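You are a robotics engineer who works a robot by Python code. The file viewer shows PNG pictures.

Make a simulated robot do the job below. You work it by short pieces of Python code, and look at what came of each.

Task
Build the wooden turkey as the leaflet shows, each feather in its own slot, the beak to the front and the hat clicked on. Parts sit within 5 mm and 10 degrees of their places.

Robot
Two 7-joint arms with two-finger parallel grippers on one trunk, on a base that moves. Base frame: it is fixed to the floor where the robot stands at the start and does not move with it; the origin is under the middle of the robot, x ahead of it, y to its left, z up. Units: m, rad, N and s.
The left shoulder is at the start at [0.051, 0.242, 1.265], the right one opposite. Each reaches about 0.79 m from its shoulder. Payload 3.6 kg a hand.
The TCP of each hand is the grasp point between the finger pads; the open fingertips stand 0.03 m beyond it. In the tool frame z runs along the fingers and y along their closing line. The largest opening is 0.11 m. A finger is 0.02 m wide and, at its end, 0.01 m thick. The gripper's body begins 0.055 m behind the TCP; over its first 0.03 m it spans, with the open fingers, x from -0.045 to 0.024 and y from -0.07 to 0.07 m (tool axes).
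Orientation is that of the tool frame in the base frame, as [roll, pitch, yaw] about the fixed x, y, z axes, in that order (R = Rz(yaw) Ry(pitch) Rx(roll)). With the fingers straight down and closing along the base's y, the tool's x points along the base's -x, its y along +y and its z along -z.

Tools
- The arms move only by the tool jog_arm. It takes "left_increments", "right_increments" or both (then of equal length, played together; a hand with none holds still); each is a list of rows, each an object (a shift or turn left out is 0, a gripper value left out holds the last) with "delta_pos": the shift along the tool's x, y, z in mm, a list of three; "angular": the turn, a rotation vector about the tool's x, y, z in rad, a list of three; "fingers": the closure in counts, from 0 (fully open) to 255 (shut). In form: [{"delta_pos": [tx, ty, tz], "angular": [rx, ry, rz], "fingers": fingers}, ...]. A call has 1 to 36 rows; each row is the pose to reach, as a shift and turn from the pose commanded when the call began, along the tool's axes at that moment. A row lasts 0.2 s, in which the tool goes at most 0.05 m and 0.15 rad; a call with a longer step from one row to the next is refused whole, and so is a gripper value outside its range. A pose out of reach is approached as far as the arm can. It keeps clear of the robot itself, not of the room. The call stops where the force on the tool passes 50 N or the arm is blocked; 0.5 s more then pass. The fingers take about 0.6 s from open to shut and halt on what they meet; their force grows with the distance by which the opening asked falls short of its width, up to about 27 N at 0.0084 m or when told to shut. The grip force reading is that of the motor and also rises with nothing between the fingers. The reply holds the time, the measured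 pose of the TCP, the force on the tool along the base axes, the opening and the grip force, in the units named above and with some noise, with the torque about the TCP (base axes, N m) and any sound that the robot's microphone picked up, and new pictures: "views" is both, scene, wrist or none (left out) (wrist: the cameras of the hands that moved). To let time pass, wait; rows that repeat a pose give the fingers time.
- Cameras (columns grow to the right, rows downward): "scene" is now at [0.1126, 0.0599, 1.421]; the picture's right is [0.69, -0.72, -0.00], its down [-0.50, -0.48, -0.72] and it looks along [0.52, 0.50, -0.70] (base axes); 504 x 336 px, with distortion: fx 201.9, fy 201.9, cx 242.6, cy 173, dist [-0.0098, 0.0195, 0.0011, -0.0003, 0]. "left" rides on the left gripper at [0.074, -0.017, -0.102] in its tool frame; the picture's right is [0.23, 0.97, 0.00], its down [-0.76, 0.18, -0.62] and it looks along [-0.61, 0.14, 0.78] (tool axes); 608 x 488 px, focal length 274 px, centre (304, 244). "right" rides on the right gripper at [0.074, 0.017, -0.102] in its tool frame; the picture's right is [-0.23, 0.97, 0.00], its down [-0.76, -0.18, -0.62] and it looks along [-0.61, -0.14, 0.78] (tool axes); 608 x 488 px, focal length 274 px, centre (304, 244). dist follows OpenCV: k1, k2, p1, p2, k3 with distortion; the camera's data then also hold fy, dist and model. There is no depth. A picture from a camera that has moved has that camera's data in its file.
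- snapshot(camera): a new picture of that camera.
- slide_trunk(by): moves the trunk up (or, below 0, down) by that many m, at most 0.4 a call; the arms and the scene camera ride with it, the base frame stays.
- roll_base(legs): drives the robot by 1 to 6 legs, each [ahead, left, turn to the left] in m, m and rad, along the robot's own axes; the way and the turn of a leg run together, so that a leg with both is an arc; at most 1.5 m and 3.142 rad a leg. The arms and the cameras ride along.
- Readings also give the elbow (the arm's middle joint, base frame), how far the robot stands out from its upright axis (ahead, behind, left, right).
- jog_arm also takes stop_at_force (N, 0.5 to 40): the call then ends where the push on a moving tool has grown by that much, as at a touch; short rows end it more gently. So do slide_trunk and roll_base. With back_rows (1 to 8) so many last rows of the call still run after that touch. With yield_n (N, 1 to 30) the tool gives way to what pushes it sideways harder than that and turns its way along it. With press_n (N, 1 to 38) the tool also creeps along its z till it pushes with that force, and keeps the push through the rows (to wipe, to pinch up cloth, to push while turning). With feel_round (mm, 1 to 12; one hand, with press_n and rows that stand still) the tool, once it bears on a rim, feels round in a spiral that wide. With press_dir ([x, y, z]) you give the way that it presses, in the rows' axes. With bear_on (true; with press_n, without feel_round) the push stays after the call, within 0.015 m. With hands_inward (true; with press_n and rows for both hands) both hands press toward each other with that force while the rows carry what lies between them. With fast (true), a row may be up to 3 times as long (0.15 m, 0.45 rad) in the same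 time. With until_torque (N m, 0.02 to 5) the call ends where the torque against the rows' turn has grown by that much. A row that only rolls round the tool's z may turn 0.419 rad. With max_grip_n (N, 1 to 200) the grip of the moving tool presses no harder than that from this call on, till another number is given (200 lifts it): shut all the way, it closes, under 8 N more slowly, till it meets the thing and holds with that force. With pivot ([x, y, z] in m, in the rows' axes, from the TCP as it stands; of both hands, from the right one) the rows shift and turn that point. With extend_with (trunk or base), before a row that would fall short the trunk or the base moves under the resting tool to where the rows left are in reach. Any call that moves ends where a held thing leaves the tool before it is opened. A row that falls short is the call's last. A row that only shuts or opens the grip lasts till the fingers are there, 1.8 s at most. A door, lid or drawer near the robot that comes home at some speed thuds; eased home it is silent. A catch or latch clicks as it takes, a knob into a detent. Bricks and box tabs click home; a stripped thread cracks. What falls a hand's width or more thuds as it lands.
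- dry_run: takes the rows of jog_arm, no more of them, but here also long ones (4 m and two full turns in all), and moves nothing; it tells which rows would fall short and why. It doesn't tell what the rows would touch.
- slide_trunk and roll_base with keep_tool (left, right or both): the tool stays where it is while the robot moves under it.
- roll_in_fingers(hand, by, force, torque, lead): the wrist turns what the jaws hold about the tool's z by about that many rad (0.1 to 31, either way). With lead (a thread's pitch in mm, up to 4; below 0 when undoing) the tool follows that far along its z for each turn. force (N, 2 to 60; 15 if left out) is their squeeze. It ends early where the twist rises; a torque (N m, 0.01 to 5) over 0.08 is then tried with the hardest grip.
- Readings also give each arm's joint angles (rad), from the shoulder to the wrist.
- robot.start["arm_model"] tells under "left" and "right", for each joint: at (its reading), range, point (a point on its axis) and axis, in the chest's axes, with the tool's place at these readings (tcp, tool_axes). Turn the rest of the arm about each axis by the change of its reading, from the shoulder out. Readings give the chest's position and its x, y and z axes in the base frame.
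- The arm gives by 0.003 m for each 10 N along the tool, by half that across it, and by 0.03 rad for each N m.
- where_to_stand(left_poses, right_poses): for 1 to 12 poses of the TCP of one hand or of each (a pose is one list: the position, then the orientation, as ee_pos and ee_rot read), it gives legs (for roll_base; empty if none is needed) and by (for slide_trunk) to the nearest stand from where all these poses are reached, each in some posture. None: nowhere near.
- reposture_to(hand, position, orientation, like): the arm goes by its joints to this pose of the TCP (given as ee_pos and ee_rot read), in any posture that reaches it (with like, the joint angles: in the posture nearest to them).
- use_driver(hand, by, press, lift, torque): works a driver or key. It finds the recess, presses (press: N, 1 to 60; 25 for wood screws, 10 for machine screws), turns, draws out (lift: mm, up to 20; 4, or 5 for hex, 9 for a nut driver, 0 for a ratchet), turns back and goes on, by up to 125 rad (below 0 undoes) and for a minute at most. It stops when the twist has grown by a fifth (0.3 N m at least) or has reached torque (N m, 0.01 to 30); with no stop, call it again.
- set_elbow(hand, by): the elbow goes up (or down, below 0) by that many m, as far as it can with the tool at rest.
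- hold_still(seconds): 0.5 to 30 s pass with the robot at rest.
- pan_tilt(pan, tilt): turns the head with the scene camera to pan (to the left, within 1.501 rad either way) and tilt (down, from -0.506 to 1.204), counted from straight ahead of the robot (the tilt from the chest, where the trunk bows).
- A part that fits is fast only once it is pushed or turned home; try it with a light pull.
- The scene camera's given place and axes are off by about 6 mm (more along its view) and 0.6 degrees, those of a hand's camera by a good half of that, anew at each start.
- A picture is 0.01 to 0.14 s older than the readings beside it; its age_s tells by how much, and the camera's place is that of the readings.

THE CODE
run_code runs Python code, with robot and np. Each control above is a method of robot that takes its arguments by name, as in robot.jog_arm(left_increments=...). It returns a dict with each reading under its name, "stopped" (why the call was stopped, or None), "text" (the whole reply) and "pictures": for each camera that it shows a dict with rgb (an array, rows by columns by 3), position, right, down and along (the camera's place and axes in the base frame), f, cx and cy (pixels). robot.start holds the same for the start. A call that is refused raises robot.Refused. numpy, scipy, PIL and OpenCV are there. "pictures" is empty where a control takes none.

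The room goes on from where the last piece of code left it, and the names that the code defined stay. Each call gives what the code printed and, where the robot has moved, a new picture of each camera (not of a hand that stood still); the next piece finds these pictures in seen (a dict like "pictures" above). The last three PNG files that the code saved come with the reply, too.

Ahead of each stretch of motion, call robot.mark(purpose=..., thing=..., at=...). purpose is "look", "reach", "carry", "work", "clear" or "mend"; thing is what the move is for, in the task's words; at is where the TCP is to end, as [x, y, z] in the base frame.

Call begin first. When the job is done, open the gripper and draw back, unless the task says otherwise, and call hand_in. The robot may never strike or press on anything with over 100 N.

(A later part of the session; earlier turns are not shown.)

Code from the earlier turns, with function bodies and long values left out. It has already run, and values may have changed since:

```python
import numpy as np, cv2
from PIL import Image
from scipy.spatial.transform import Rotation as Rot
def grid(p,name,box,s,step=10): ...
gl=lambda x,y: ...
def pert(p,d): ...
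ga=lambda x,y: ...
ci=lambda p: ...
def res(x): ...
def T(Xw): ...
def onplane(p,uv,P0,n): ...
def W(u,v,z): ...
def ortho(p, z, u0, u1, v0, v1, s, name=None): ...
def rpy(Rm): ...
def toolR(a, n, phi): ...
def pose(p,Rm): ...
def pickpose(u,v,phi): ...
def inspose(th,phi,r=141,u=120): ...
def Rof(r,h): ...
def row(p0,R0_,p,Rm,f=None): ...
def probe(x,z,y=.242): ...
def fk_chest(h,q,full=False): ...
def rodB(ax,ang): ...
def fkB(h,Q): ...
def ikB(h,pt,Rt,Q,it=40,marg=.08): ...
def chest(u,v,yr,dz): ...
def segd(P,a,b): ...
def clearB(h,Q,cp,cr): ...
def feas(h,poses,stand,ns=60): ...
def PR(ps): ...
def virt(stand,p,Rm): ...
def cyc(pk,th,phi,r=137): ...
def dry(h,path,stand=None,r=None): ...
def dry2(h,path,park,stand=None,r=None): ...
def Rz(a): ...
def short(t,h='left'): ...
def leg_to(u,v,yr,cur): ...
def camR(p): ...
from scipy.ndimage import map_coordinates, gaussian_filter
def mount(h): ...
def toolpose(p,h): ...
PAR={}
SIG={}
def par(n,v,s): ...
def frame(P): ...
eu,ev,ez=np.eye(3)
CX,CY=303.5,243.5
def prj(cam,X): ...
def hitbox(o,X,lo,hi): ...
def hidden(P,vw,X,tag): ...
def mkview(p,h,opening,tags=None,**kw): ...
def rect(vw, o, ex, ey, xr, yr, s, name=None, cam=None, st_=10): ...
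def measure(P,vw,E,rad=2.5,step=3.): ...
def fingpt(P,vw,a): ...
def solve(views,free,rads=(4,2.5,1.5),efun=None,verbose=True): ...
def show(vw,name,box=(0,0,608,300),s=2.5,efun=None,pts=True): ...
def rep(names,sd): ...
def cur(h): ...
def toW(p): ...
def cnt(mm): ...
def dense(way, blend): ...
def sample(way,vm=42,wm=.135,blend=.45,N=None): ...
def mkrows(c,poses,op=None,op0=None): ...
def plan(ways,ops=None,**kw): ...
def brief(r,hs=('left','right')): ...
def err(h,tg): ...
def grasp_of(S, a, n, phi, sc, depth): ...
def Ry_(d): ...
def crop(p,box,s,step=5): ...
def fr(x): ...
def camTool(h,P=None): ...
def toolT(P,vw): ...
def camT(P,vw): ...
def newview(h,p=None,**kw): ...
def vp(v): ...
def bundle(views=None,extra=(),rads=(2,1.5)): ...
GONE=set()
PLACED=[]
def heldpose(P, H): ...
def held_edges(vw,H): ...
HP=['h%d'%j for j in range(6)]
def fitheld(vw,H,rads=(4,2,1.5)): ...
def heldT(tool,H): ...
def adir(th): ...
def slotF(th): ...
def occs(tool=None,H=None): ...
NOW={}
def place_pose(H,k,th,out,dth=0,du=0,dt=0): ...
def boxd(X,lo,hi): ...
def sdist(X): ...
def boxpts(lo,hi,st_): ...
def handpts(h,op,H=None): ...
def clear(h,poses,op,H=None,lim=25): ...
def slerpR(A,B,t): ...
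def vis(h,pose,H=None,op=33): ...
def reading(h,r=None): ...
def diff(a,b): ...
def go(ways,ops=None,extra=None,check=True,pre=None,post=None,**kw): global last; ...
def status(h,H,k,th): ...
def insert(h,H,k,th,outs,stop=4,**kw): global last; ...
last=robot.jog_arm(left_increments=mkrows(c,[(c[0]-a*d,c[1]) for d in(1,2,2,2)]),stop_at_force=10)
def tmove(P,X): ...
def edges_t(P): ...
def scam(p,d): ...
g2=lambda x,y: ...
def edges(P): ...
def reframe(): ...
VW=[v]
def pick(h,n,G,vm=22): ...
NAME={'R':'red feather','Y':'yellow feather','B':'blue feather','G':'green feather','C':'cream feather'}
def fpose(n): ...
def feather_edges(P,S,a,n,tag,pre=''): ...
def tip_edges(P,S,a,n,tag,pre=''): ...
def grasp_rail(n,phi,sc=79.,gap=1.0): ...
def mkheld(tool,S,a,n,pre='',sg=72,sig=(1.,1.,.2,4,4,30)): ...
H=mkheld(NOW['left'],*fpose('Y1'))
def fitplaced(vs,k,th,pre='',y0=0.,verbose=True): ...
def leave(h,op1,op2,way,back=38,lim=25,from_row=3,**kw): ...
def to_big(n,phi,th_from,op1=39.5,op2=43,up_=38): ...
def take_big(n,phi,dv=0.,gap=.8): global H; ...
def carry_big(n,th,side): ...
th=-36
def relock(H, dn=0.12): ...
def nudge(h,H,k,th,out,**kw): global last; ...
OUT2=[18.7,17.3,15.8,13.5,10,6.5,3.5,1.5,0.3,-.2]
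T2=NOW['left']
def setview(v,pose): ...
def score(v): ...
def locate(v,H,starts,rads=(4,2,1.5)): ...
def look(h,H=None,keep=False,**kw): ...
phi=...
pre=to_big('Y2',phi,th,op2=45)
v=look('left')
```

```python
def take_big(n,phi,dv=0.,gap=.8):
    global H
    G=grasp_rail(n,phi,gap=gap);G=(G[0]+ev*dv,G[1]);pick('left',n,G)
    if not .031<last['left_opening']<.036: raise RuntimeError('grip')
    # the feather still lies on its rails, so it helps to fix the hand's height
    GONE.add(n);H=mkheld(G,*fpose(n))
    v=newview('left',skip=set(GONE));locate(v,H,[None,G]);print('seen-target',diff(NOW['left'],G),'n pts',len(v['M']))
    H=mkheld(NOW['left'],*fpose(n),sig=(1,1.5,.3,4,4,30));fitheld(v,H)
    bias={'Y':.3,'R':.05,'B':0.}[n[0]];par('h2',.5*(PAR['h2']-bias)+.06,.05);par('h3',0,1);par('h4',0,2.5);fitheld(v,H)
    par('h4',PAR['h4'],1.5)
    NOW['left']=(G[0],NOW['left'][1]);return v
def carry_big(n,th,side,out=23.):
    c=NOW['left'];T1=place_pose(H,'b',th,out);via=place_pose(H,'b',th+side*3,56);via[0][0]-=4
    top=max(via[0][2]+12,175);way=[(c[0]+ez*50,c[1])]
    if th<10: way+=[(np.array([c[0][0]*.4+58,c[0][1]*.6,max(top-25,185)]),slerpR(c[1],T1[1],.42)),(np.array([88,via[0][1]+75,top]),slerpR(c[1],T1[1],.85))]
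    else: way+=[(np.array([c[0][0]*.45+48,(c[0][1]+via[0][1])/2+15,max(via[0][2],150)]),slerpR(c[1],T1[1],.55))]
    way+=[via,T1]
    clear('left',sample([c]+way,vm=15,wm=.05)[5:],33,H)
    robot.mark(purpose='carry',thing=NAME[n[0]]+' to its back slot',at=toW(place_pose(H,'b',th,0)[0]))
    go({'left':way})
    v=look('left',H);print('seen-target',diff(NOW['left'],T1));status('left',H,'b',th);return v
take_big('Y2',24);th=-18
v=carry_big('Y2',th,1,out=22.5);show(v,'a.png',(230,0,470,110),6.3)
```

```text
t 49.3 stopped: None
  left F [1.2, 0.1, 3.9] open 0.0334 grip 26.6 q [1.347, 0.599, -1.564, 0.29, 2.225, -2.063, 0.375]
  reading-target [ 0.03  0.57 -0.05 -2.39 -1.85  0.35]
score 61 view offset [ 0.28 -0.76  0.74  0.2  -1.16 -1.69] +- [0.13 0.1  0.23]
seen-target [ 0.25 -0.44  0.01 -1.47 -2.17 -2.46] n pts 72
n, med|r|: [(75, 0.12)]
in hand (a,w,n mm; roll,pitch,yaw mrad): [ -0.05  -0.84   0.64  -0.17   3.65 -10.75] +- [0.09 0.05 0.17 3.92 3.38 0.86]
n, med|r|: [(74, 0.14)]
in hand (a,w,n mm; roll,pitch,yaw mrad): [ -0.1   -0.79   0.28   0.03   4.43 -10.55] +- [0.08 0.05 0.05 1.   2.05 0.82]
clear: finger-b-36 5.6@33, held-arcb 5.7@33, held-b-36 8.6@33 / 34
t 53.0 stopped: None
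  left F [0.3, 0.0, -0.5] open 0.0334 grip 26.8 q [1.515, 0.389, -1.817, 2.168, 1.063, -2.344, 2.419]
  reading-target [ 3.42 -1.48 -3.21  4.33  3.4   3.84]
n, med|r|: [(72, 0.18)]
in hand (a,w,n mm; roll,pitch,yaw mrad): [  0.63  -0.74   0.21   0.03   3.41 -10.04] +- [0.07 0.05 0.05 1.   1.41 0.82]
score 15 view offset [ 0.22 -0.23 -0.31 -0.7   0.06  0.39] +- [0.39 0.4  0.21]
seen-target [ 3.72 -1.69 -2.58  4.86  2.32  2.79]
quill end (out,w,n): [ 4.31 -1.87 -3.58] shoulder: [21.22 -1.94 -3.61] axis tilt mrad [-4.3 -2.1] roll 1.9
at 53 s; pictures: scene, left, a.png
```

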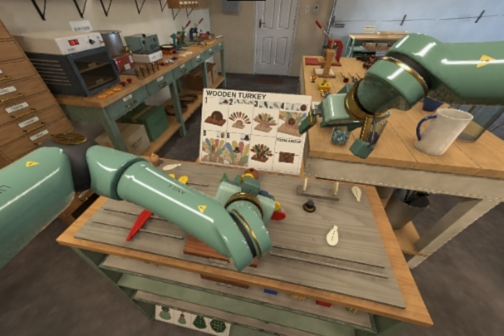

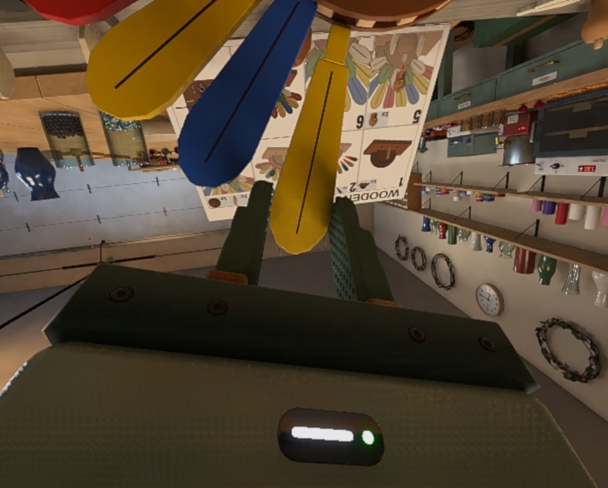

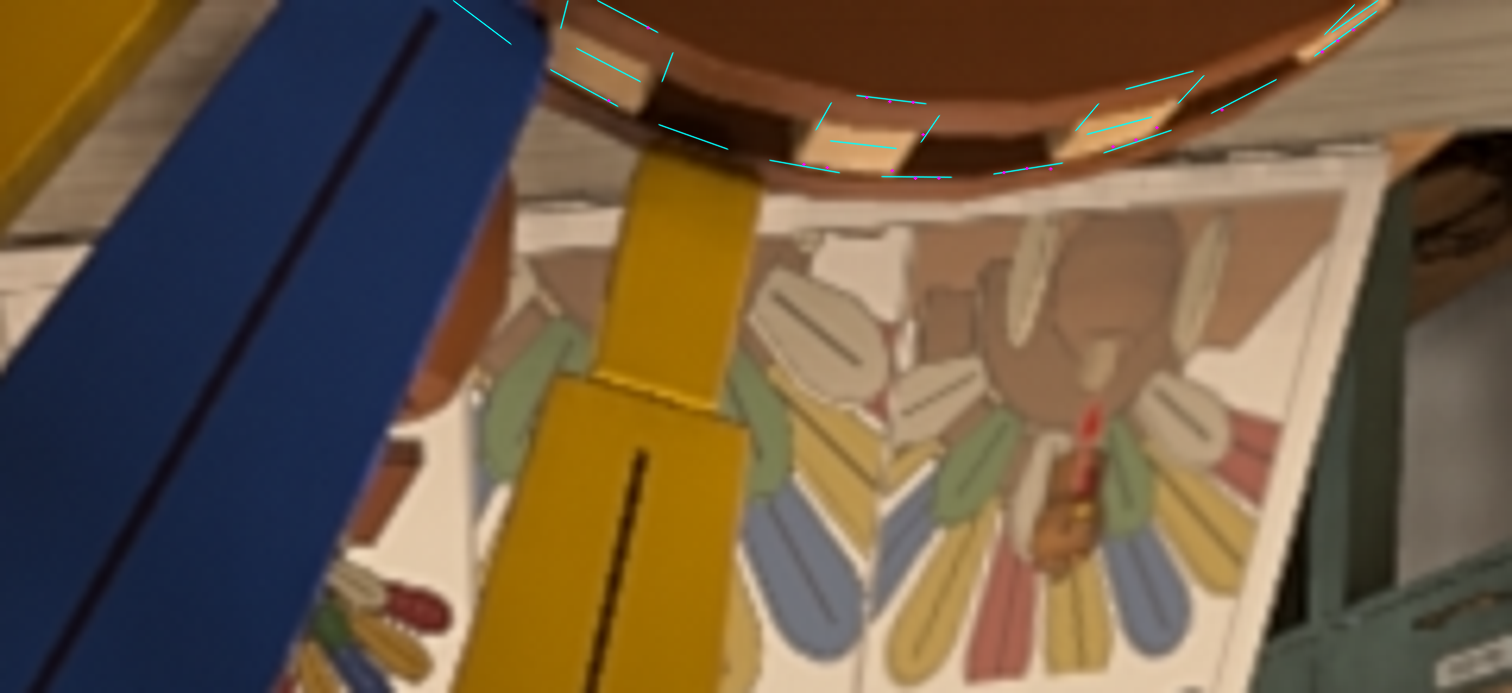

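```python
def coarse(v,H,rng_=11,nb=3):
    cam=camT(PAR,v);v['occ']=occs(toolT(PAR,v),H);pts_=[];nrs=[];ds=[]
    for a,b,ty,n1,n2,tag in edges(PAR):
        if tag=='finger' or tag in v.get('skip',()) or (v['tags'] is not None and tag not in v['tags']) or ty=='ridge': continue
        vd=cam[0]-(a+b)/2;d=np.linalg.norm(vd);vd/=d
        if (ty=='sil' and (vd@n1)*(vd@n2)>=0) or (ty!='sil' and vd@n1<.3) or ((a-cam[0])@cam[1])[2]<15 or ((b-cam[0])@cam[1])[2]<15: continue
        pa,pb=prj(cam,[a,b]);L=np.linalg.norm(pb-pa)
        if L<.3: continue
        k=int(min(10,max(2,L/3)));X=a+(b-a)*((np.arange(k)+.5)/k)[:,None];q=prj(cam,X);ok=~hidden(PAR,v,X,tag)&(q[:,0]>3)&(q[:,0]<604)&(q[:,1]>-3)&(q[:,1]<484)
        t=(pb-pa)/L;pts_+=list(q[ok]);nrs+=[[-t[1],t[0]]]*ok.sum();ds+=list(((X-cam[0])@cam[1])[ok,2])
    pts_=np.array(pts_);nrs=np.array(nrs);im=gaussian_filter(v['im'],(.7,.7,0));gy,gx=np.gradient(im,axis=(0,1));res_=[]
    for dx in np.arange(-rng_,rng_+1):
        for dy in np.arange(-rng_,rng_+1):
            x=np.clip(np.round(pts_[:,0]+dx).astype(int),0,607);y=np.clip(np.round(pts_[:,1]+dy).astype(int),0,487)
            res_.append((np.minimum(np.linalg.norm(gx[y,x]*nrs[:,:1]+gy[y,x]*nrs[:,1:],axis=1),35).sum(),dx,dy))
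    res_.sort(reverse=True);out=[];tp,tr=toolT(PAR,v);d=np.median(ds)
    for s_,dx,dy in res_:
        if all(abs(dx-a)+abs(dy-b)>3 for a,b in out): out.append((dx,dy))
        if len(out)==nb: break
    m=np.median(pts_,0);r0=np.array([(m[0]-CX)/274,(m[1]-CY)/274,1]);r0/=np.linalg.norm(r0);st_=[]
    for dx,dy in out:
        s_=np.array([dx,dy,0])*d/274;s_-=r0*(s_@r0);st_.append((tp-cam[1]@s_,tr))
    return st_
def look(h,H=None,keep=False,**kw):
    v=newview(h,skip=set(GONE),**kw);setview(v,reading(h))
    for k in vp(v): PAR[k]*=.3;SIG[k]=(PAR[k],SIG[k][1]*1.3)
    if H is not None: fitheld(v,H)
    locate(v,H,coarse(v,H),rads=(2.5,1.5,1.5))
    if keep: VW.append(v)
    return v
sv={k:SIG[k] for k in HP}
for k,s_ in zip(HP,(1,1.5,1,10,15,30)): SIG[k]=(0,s_)
fitheld(v,H);SIG.update(sv)
v=look('left',H);status('left',H,'b',th);show(v,'a.png',(230,0,470,110),6.3)
```

```text
n, med|r|: [(72, 0.18)]
in hand (a,w,n mm; roll,pitch,yaw mrad): [  0.36  -0.76   0.41   3.9  -11.11 -11.81] +- [0.18 0.07 0.4  9.15 8.78 1.3 ]
n, med|r|: [(72, 0.18)]
in hand (a,w,n mm; roll,pitch,yaw mrad): [  0.63  -0.74   0.21   0.03   3.43 -10.02] +- [0.07 0.05 0.05 1.   1.41 0.82]
score 20 view offset [-1.44  0.53 -1.39 -0.6   0.42  0.68] +- [0.43 0.38 0.23]
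quill end (out,w,n): [ 2.85 -0.88 -2.32] shoulder: [19.76 -0.95 -2.36] axis tilt mrad [-4.6 -2.4] roll 2.1
at 53 s; pictures: a.png
```

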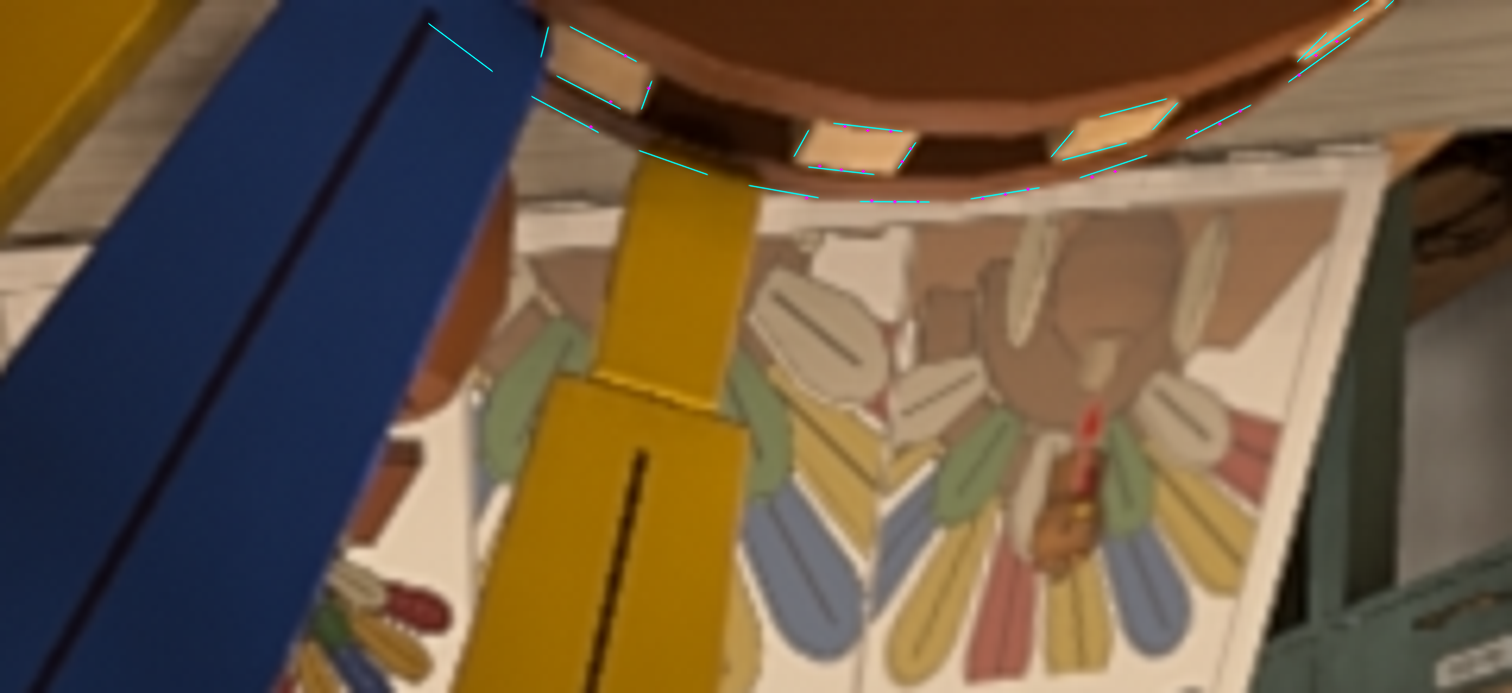

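```python
def profile(p,H,h='left'):
    S,Fm=heldpose(PAR,H);cam=camTool(h);ss=np.arange(-24,108,.1);im=p['rgb'].astype(float).sum(2)
    def f(w):
        q=prj(cam,S+Fm[:,2]*2.7+ss[:,None]*Fm[:,0]+w*Fm[:,1]);return map_coordinates(im,[q[:,1],q[:,0]],order=3,mode='nearest')
    return ss,f(0),(f(-2.5)+f(2.5))/2
def marks(p,H):
    ss,c,sd_=profile(p,H);r=gaussian_filter(c/sd_,4);lv=np.median(r[(ss>15)&(ss<75)]);hf=(1+lv)/2
    i=np.where((r<hf)&(ss>2)&(ss<92))[0];g_=np.abs(np.gradient(gaussian_filter(sd_,4)))
    am=lambda lo,hi:ss[(ss>lo)&(ss<hi)][np.argmax(g_[(ss>lo)&(ss<hi)])]
    return np.round([ss[i[0]],ss[i[-1]],am(-19,-15),am(95,102)],2)
import pickle
print('now  vein0, vein1, quill end, tip',marks(v['p'],H))
grid(v['p'],'a.png',(310,10,365,85),14,5)
```

```text
now  vein0, vein1, quill end, tip [  3.   85.9 -16.4  98.1]
at 53 s; pictures: a.png
```

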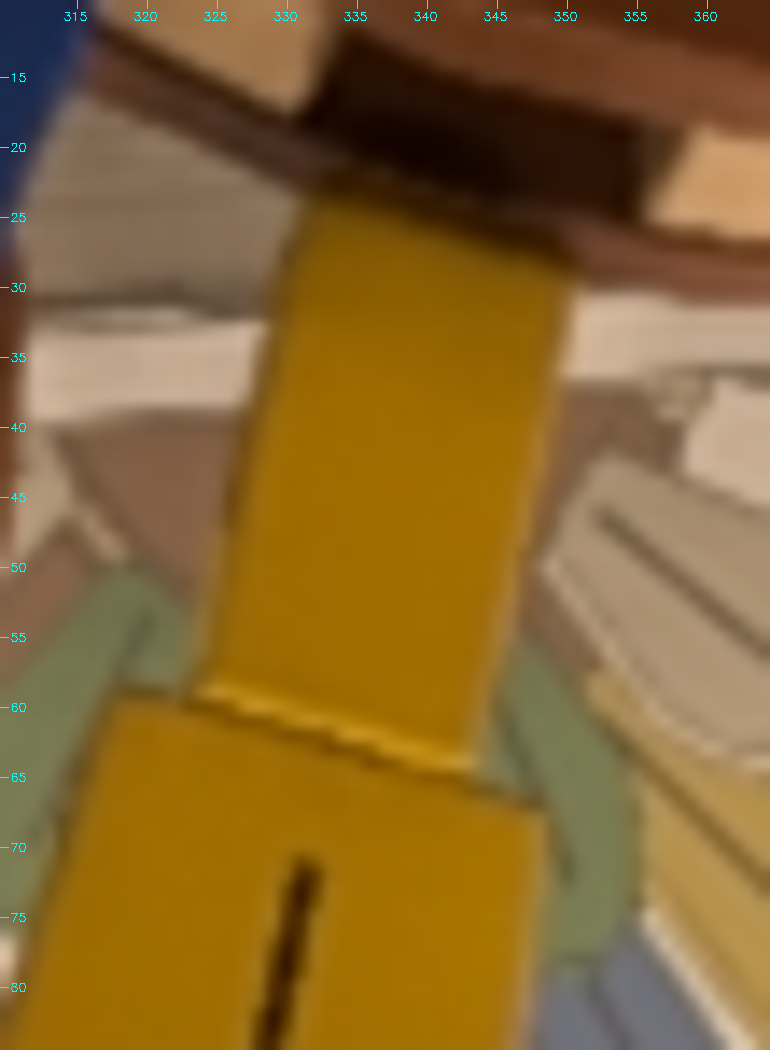

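```python
par('h0',-.05,.02);fitheld(v,H);status('left',H,'b',th)
v,q=nudge('left',H,'b',th,19.3);show(v,'a.png',(230,0,470,110),6.3)
```

```text
n, med|r|: [(68, 0.16)]
in hand (a,w,n mm; roll,pitch,yaw mrad): [ -0.04  -0.75   0.26   0.01   4.24 -10.13] +- [0.02 0.05 0.05 1.   1.47 0.87]
quill end (out,w,n): [ 2.19 -0.88 -2.2 ] shoulder: [19.09 -0.96 -2.25] axis tilt mrad [-4.7 -3.3] roll 2.1
n, med|r|: [(70, 0.17)]
in hand (a,w,n mm; roll,pitch,yaw mrad): [ -0.04  -0.74   0.26   0.01   4.25 -10.03] +- [0.02 0.05 0.05 1.   1.47 0.87]
score 19 view offset [-1.31  0.23 -0.5   0.23  0.53  0.87] +- [0.47 0.44 0.24]
seen-target [ 0.01  0.66 -0.08 -4.89  2.55 -5.84] reading [ 0.56 -0.77  0.91 -4.56  2.98 -4.46]
quill end (out,w,n): [ 2.1  -0.05  0.06] shoulder: [19.01  0.04  0.05] axis tilt mrad [ 5.  -0.6] roll -6.3
at 53 s; pictures: scene, left, a.png
```

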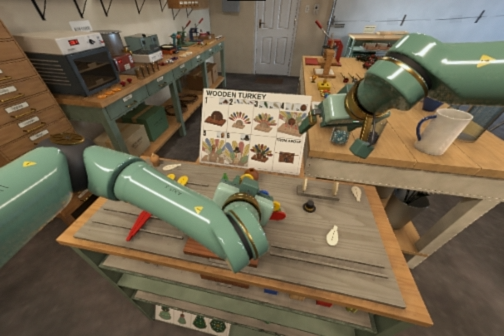

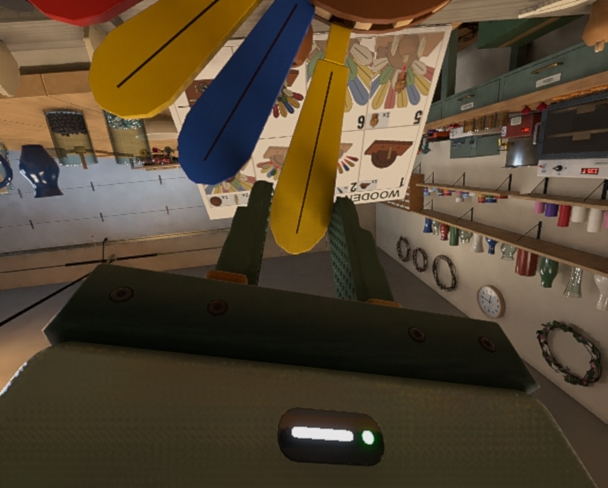

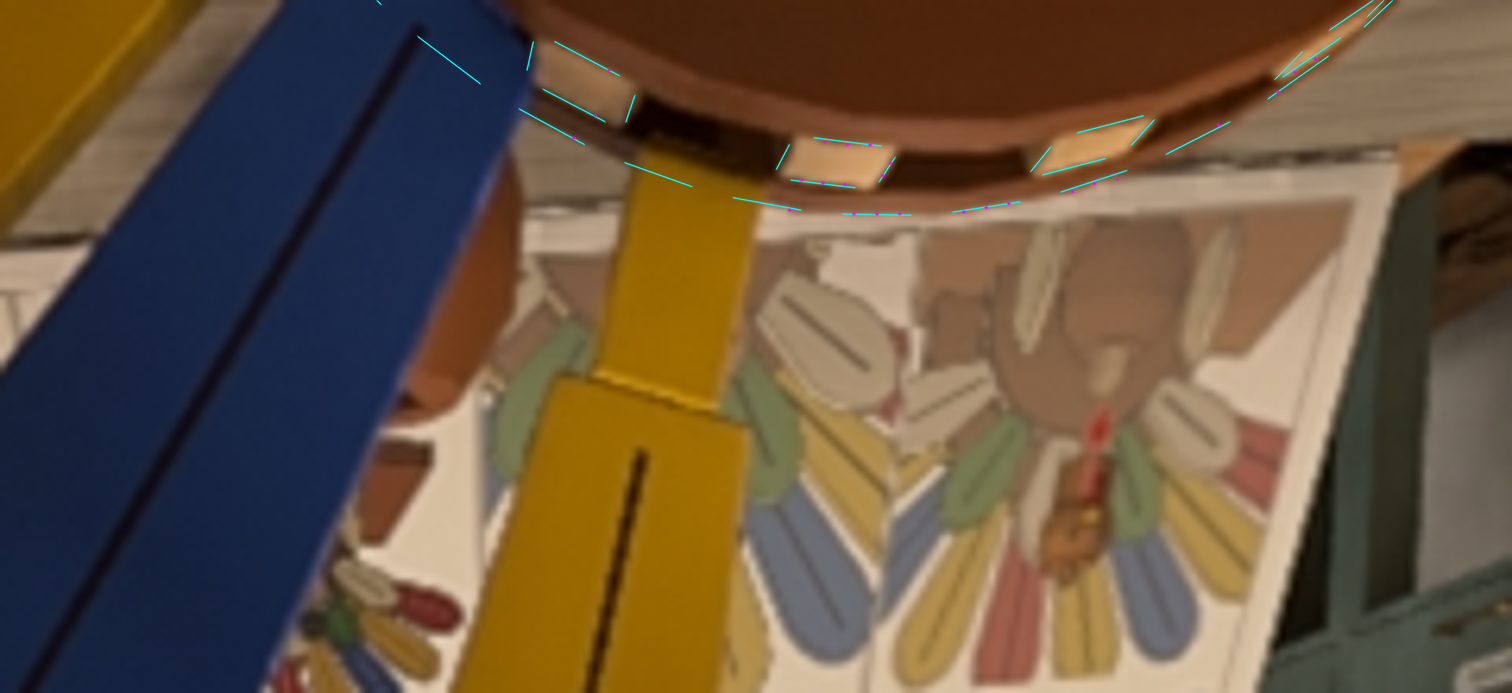

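```python
def slide_in(h,H,k,th,end=-.4,stop=4,gain=1.):
    global last,T2
    c=NOW[h];F0=slotF(th);q=status(h,H,k,th);ql=PAR[H['pre']+'ql'];out=q[0]+ql;lat=-gain*(F0[:,1]*q[1]+F0[:,2]*q[2])
    outs=[o for o in np.array([5,3.4,1.9,.4,-1.2,-3.5])+ql if o<out-.4]+[o for o in(10,6.5) if o<ql-5.5]+[3.5,1.5,.3,end]
    ps=[(c[0]+lat+F0[:,0]*(o-out),c[1]) for o in outs];rows=mkrows(c,ps)
    t=robot.dry_run(**{h+'_increments':rows})['text']
    if 'every row' not in t: print(t);raise RuntimeError('reach')
    last=robot.jog_arm(**{h+'_increments':rows},stop_at_force=stop);brief(last,[h])
    print('  F (a,w,n):',(np.array(last[h+'_contact_force'])@frame(PAR)[1]@F0).round(1))
    T2=NOW[h]=reading(h) if last['stopped'] else ps[-1]
    v=look(h,H);q=status(h,H,k,th);return v,q
v,q=slide_in('left',H,'b',th);show(v,'a.png',(230,0,470,130),6.3)
```

```text
quill end (out,w,n): [ 2.1  -0.05  0.06] shoulder: [19.01  0.04  0.05] axis tilt mrad [ 5.  -0.6] roll -6.3
t 55.4 stopped: None
  left F [-0.4, -1.2, 0.8] open 0.0334 grip 27.4 q [1.487, 0.417, -1.857, 2.18, 0.981, -2.302, 2.419]
  F (a,w,n): [ 1.1 -0.7  0.8]
n, med|r|: [(50, 0.2)]
in hand (a,w,n mm; roll,pitch,yaw mrad): [-0.04 -0.76  0.25 -0.02  3.87 -9.69] +- [0.02 0.06 0.05 1.   1.48 1.42]
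score 27 view offset [-0.93 -0.32  0.69 -0.98 -0.2   0.14] +- [0.32 0.46 0.19]
quill end (out,w,n): [-15.41  -0.78   1.5 ] shoulder: [ 1.49 -0.62  1.51] axis tilt mrad [9.4 0.6] roll -6.8
at 55 s; pictures: scene, left, a.png
```

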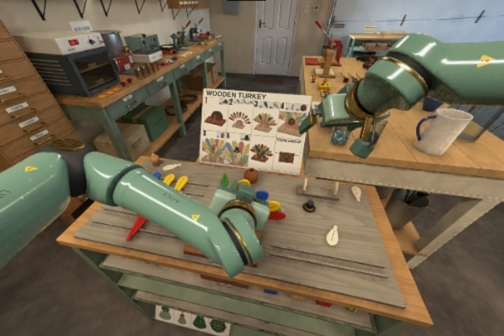

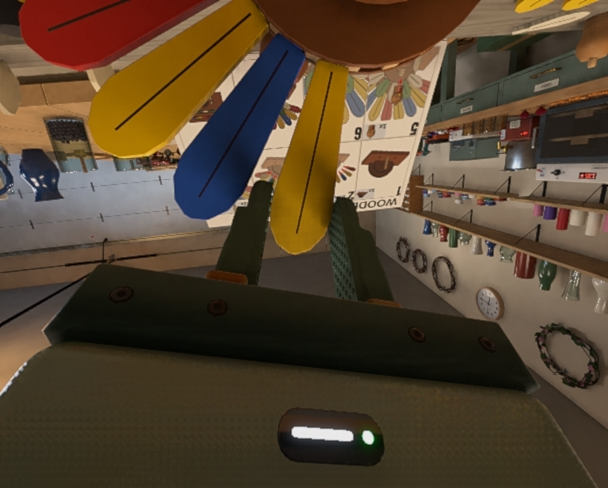

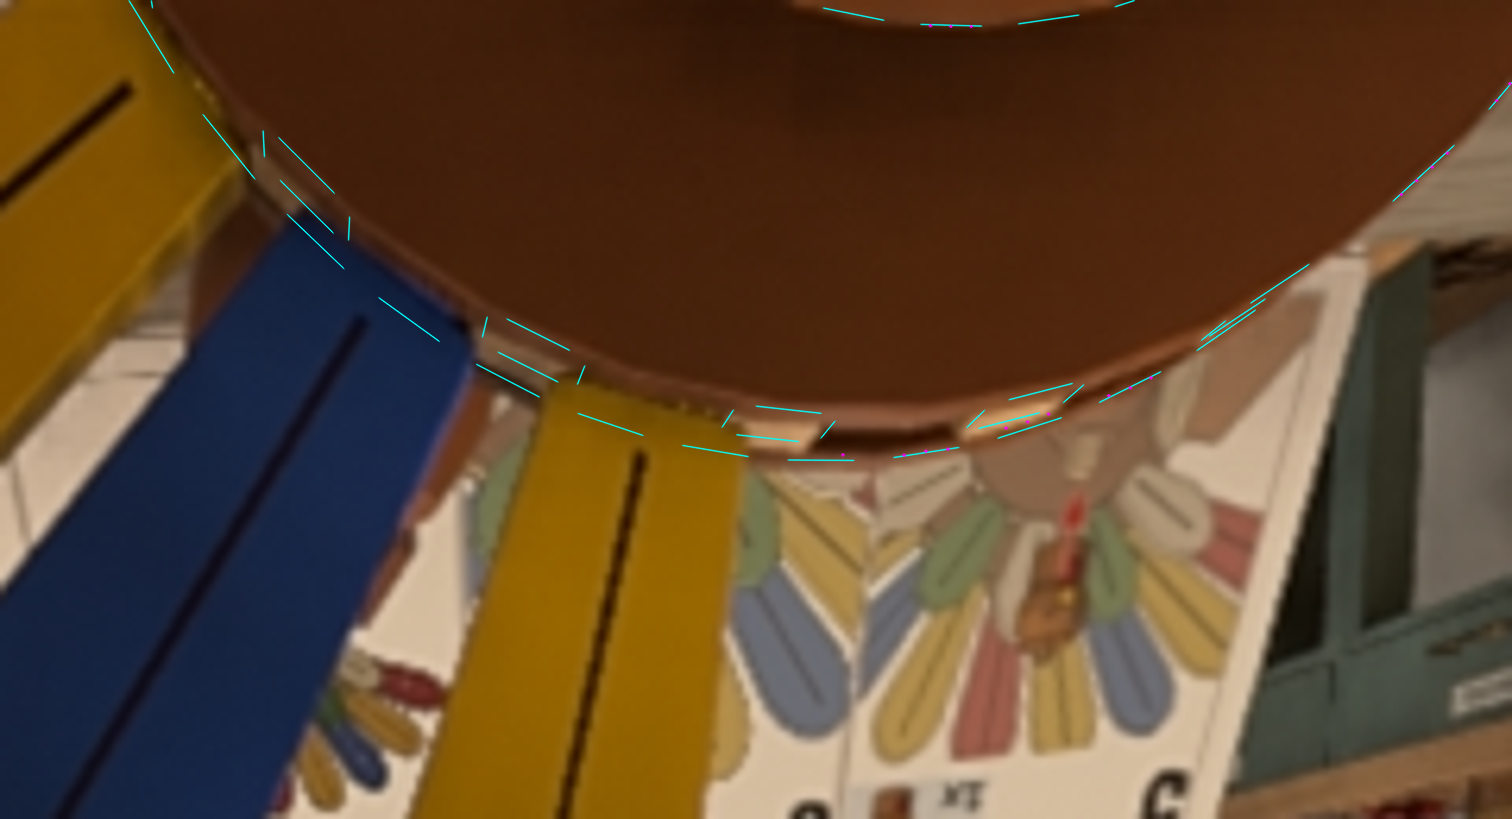

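```python
PLACED.append(('b',th,''));NOW['left']=T2
pre=to_big('R2',30,th,op2=45)
v=look('left');print('seen-target',diff(NOW['left'],pre))
if len(v['M'])<60: raise RuntimeError('fit')
vpick=take_big('R2',30);par('h0',PAR['h0'],.08);print(marks(vpick['p'],H))
th=72;c=NOW['left'];T1=place_pose(H,'b',th,23);via=place_pose(H,'b',th-3,56);via[0][0]-=4
way=[(c[0]+ez*50,c[1]),(np.array([95,250,150.]),slerpR(c[1],T1[1],.55)),via,T1]
clear('left',sample([c]+way,vm=15,wm=.05)[5:],33,H);clear('left',[place_pose(H,'b',th,0)],40)
print(robot.dry_run(left_increments=mkrows(c,sample([c]+way+[place_pose(H,'b',th,0)])))['text'])
```

```text
clear:  / 37
t 59.5 stopped: None
  left F [0.3, 0.8, 0.2] open 0.0446 grip 0.1 q [1.36, 0.705, -1.438, 0.906, 2.47, -2.436, 1.138]
  reading-target [-1.62 -1.46  3.31 -2.24  0.42  4.8 ]
score 78 view offset [ 1.68 -0.93 -0.2   1.07 -0.48 -0.82] +- [0.11 0.09 0.14]
seen-target [-1.24 -1.27  1.67  1.7   0.59  2.26]
t 61.7 stopped: None
  left F [0.6, 0.1, 0.5] open 0.0333 grip 26.9 q [1.255, 0.639, -1.332, 0.785, 2.299, -2.365, 1.018]
  reading-target [-0.78  0.24  0.11  1.38  0.39  1.7 ]
score 0 view offset [0. 0. 0. 0. 0. 0.] +- [0.55 0.55 0.55]
seen-target [-1.18  1.31 -0.3   1.93  0.26  1.62] n pts 0
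n, med|r|: [(72, 0.14)]
in hand (a,w,n mm; roll,pitch,yaw mrad): [-0.67  0.84 -0.03 -0.79  0.71  2.85] +- [0.08 0.05 0.19 3.93 3.14 0.94]
n, med|r|: [(72, 0.14)]
in hand (a,w,n mm; roll,pitch,yaw mrad): [-0.68  0.84  0.02 -0.05  0.09  2.77] +- [0.07 0.05 0.05 1.   1.81 0.88]
[  3.5  86.8 -16.7 101. ]
clear: held-arcb 6.2@38, body-railsL 17.9@38, body-mat 22.9@38 / 39
clear: body-railsL 11.5@0, body-mat 15.8@0 / 1
every row is in reach
at 62 s; pictures: scene, left
```

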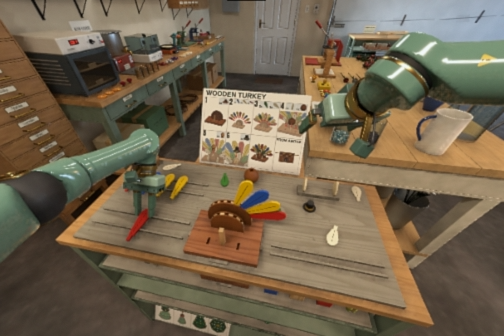

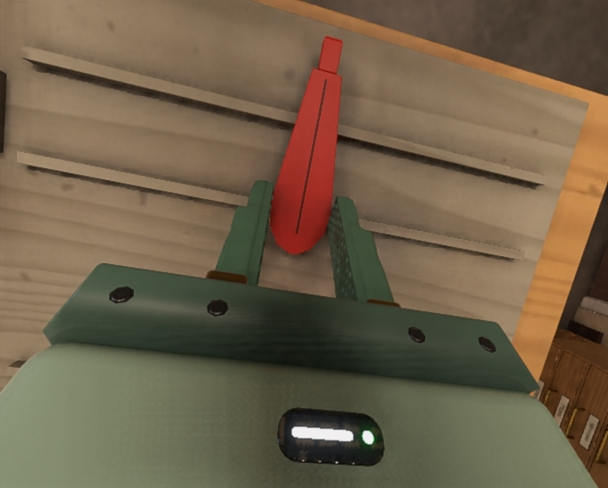

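```python
robot.mark(purpose='carry',thing='red feather to the outer left back slot',at=toW(place_pose(H,'b',th,0)[0]))
go({'left':way})
v=look('left',H);print('seen-target',diff(NOW['left'],T1));status('left',H,'b',th);print(marks(v['p'],H));show(v,'a.png',(230,0,470,130),6.3)
```

```text
t 65.7 stopped: None
  left F [-0.1, -0.3, -0.6] open 0.0333 grip 27.4 q [-0.091, 0.962, -0.276, 1.941, 2.546, -0.038, -0.412]
  reading-target [-2.53  1.37  3.38  3.63 -5.79  1.98]
n, med|r|: [(72, 0.36)]
in hand (a,w,n mm; roll,pitch,yaw mrad): [-0.85  0.97 -0.01 -0.09 -0.03  5.51] +- [0.06 0.05 0.05 1.   1.28 1.01]
score 38 view offset [-1.24  0.8  -1.52 -1.43  0.45 -0.02] +- [0.27 0.08 0.17]
seen-target [-1.52  2.7   1.44  4.72 -5.3   3.22]
quill end (out,w,n): [ 9.06 -0.28  1.01] shoulder: [25.97 -0.31  1.09] axis tilt mrad [-2.   4.8] roll -4.1
[  3.8  86.5 -18.9  97.9]
at 66 s; pictures: scene, left, a.png
```

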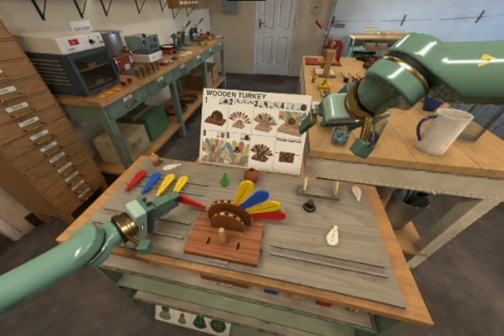

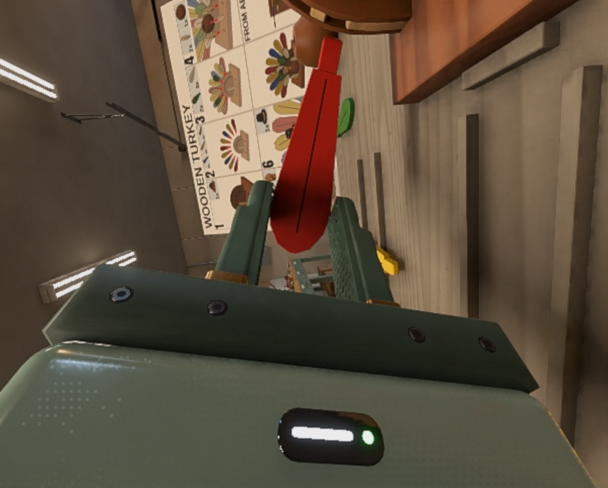

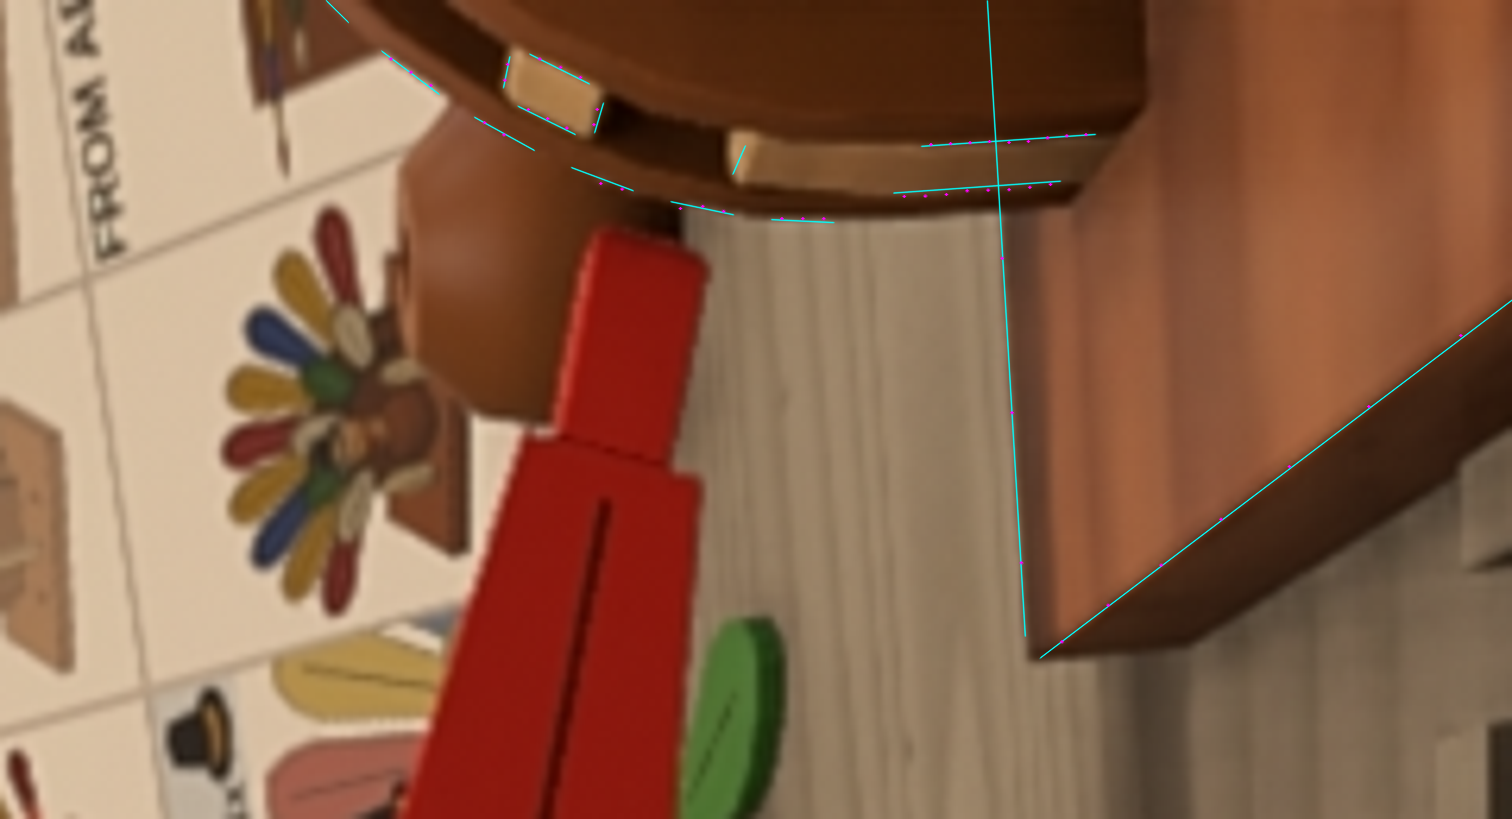

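```python
def loose(vs,H):
    sv={k:SIG[k] for k in HP};pv_={k:PAR[k] for k in HP}
    for w in vs:
        for k,s_ in zip(HP,(1,1.5,1,10,20,30)): SIG[k]=(0,s_)
        fitheld(w,H)
    SIG.update(sv);PAR.update(pv_)
loose([vpick,v],H)
S,Fm=heldpose(PAR,H)
ims=[rect(w,S+Fm[:,2]*2.5,Fm[:,0],Fm[:,1],(-22,106),(-22,22),11,cam=camTool('left'),st_=5) for w in(vpick,v)]
Image.fromarray(np.vstack(ims)).save('a.png')
```

```text
n, med|r|: [(71, 0.13)]
in hand (a,w,n mm; roll,pitch,yaw mrad): [-0.63  0.87 -0.23 -3.35  4.17  3.42] +- [0.13 0.08 0.45 9.26 7.93 1.3 ]
n, med|r|: [(71, 0.19)]
in hand (a,w,n mm; roll,pitch,yaw mrad): [-0.89  1.13 -1.61 -2.31 17.66  7.4 ] +- [0.14 0.08 0.48 9.33 8.76 1.44]
at 66 s; pictures: a.png
```

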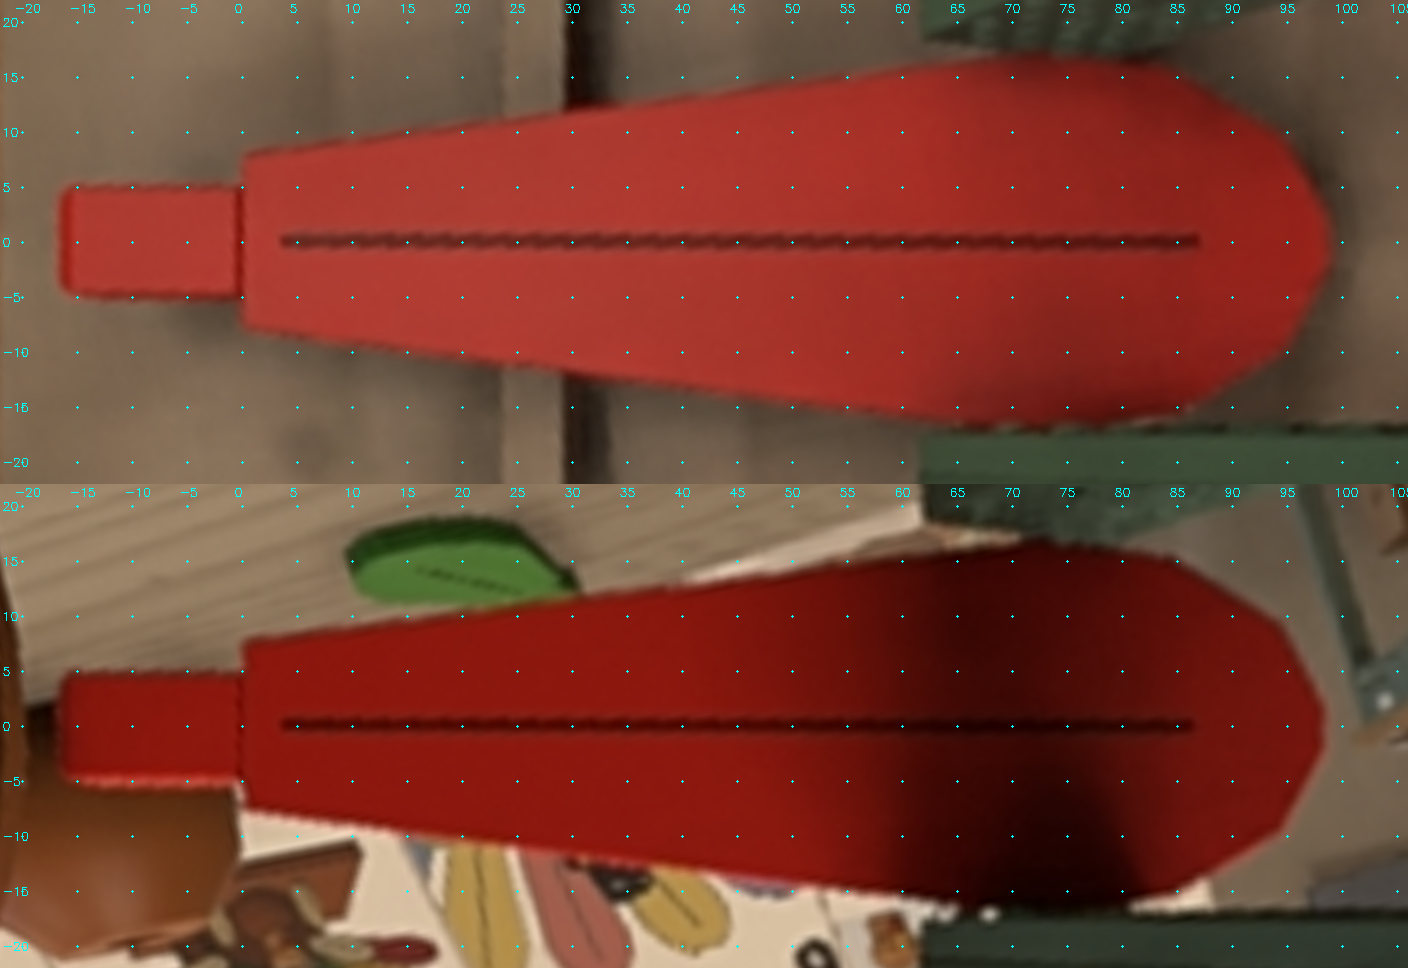

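```python
def nudge(h,H,k,th,out):
    global last
    c=NOW[h];F0=slotF(th);S,Fm=heldT(c,H);C=np.array([PAR['u'+k],0,PAR['c'+k]])+F0[:,0]*PAR['R'+k];ql=PAR[H['pre']+'ql']
    T_=(c[0]+C+F0[:,0]*(out-ql)-(S-Fm[:,0]*ql),c[1]);ps=[T_] if np.linalg.norm(T_[0]-c[0])<5 else [((c[0]+2*T_[0])/3,c[1]),T_]
    last=robot.jog_arm(**{h+'_increments':mkrows(c,ps)});NOW[h]=T_
    v=look(h,H);print('seen-target',diff(NOW[h],T_),'reading',diff(reading(h),T_));q=status(h,H,k,th);return v,q
v,q=nudge('left',H,'b',th,19.5)
if abs(q[1])<1 and abs(q[2])<1 and len(v['M'])>20:
    v,q=slide_in('left',H,'b',th,end=-.2)
show(v,'a.png',(230,0,470,130),6.3)
```

```text
n, med|r|: [(66, 0.39)]
in hand (a,w,n mm; roll,pitch,yaw mrad): [-0.84  0.93 -0.02 -0.13 -0.26  5.  ] +- [0.06 0.05 0.05 1.   1.48 1.  ]
score 32 view offset [-0.47  0.5  -2.48 -0.68  1.53  0.36] +- [0.48 0.09 0.18]
seen-target [ 0.45 -0.33 -1.66  0.6   2.82 -1.34] reading [-0.08 -0.89  0.11  1.05  4.97 -0.61]
quill end (out,w,n): [ 1.72  1.61 -0.26] shoulder: [18.62  1.56 -0.21] axis tilt mrad [-3.1  2.9] roll -1.9
at 66 s; pictures: scene, left, a.png
```

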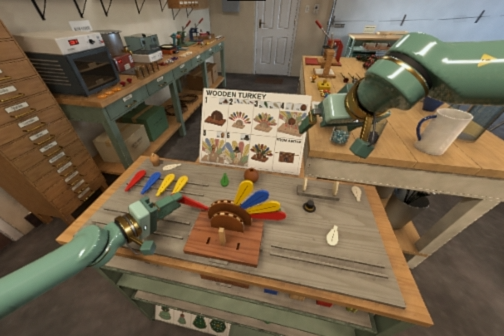

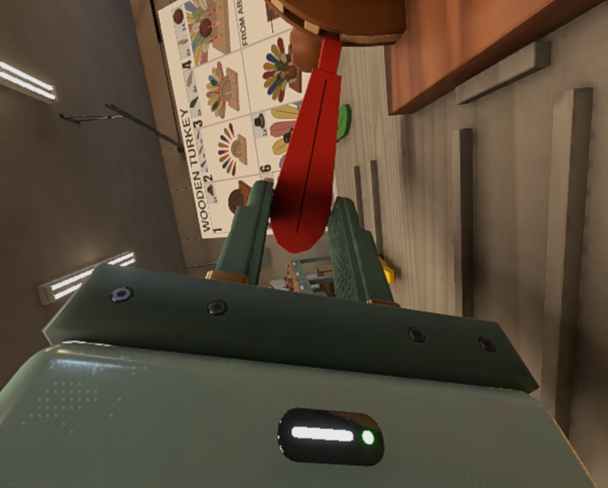

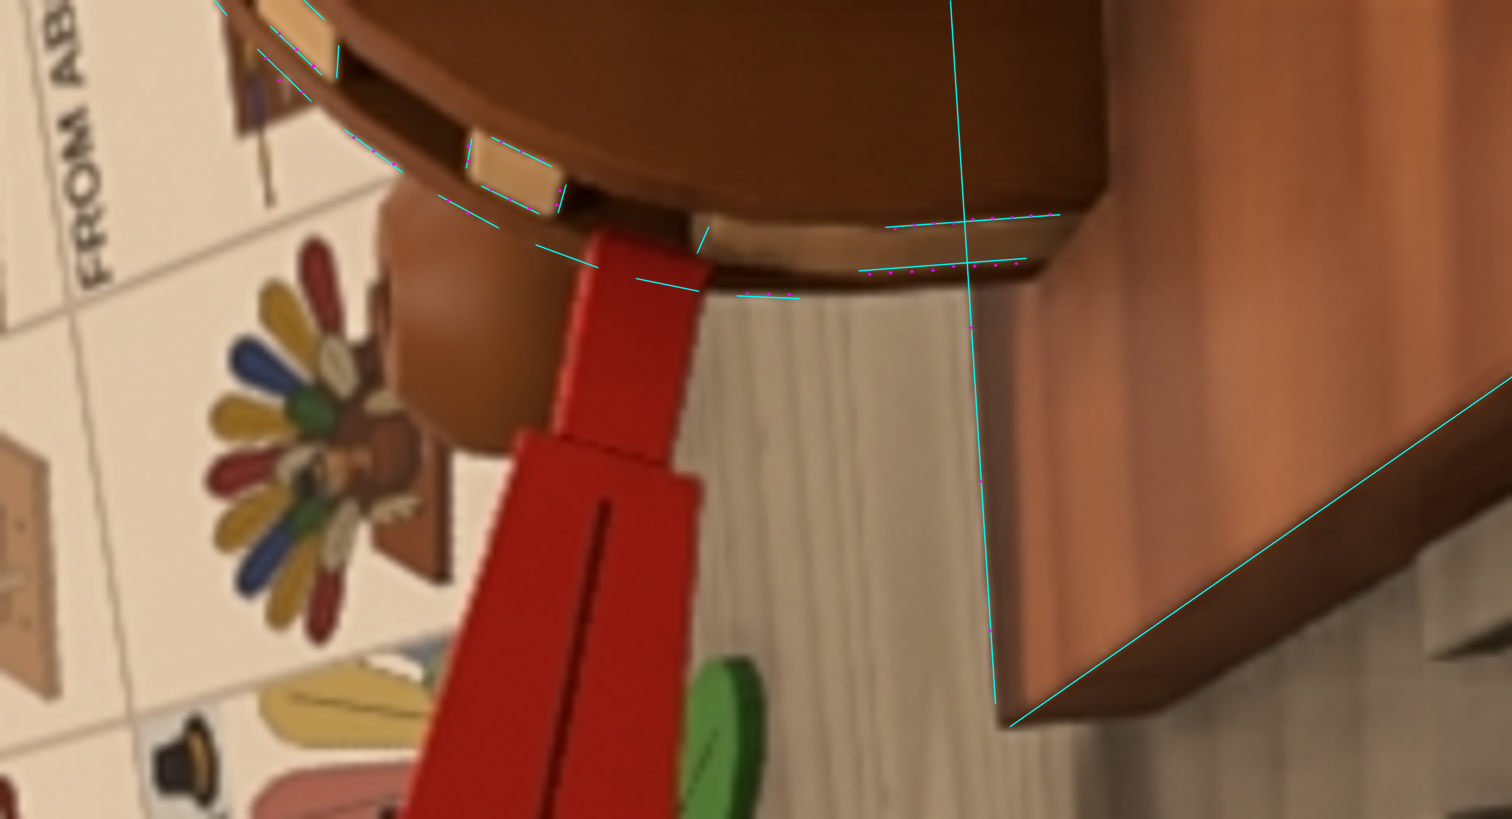

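```python
v,q=nudge('left',H,'b',th,18.7)
if abs(q[1])<1 and abs(q[2])<1 and len(v['M'])>20:
    v,q=slide_in('left',H,'b',th,end=-.2)
show(v,'a.png',(230,0,470,130),6.3)
```

```text
n, med|r|: [(67, 0.34)]
in hand (a,w,n mm; roll,pitch,yaw mrad): [-0.85  0.94 -0.01 -0.1  -0.01  5.89] +- [0.06 0.05 0.05 1.   1.48 1.01]
score 30 view offset [-0.16 -0.87 -1.02 -0.25  0.88 -0.01] +- [0.49 0.09 0.19]
seen-target [-0.27 -0.66 -0.04 -0.17  1.1   0.34] reading [-1.04 -0.89  1.81  0.45  2.14  0.73]
quill end (out,w,n): [ 1.14 -0.22  0.3 ] shoulder: [18.05 -0.26  0.35] axis tilt mrad [-2.   2.6] roll -0.7
quill end (out,w,n): [ 1.14 -0.22  0.3 ] shoulder: [18.05 -0.26  0.35] axis tilt mrad [-2.   2.6] roll -0.7
t 68.6 stopped: None
  left F [-0.2, -0.2, 1.0] open 0.0333 grip 27.4 q [-0.031, 0.932, -0.37, 1.948, 2.499, 0.03, -0.433]
  F (a,w,n): [ 0.2 -1.   0.3]
n, med|r|: [(51, 0.3)]
in hand (a,w,n mm; roll,pitch,yaw mrad): [-0.83  0.89 -0.02 -0.14 -0.44  3.93] +- [0.06 0.06 0.05 1.   1.49 1.46]
score 37 view offset [-0.8   0.48 -0.63 -1.5   0.32  0.18] +- [0.27 0.08 0.13]
quill end (out,w,n): [-16.86   0.31   0.15] shoulder: [0.05 0.27 0.18] axis tilt mrad [-2.3  1.9] roll -2.5
at 69 s; pictures: scene, left, a.png
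```

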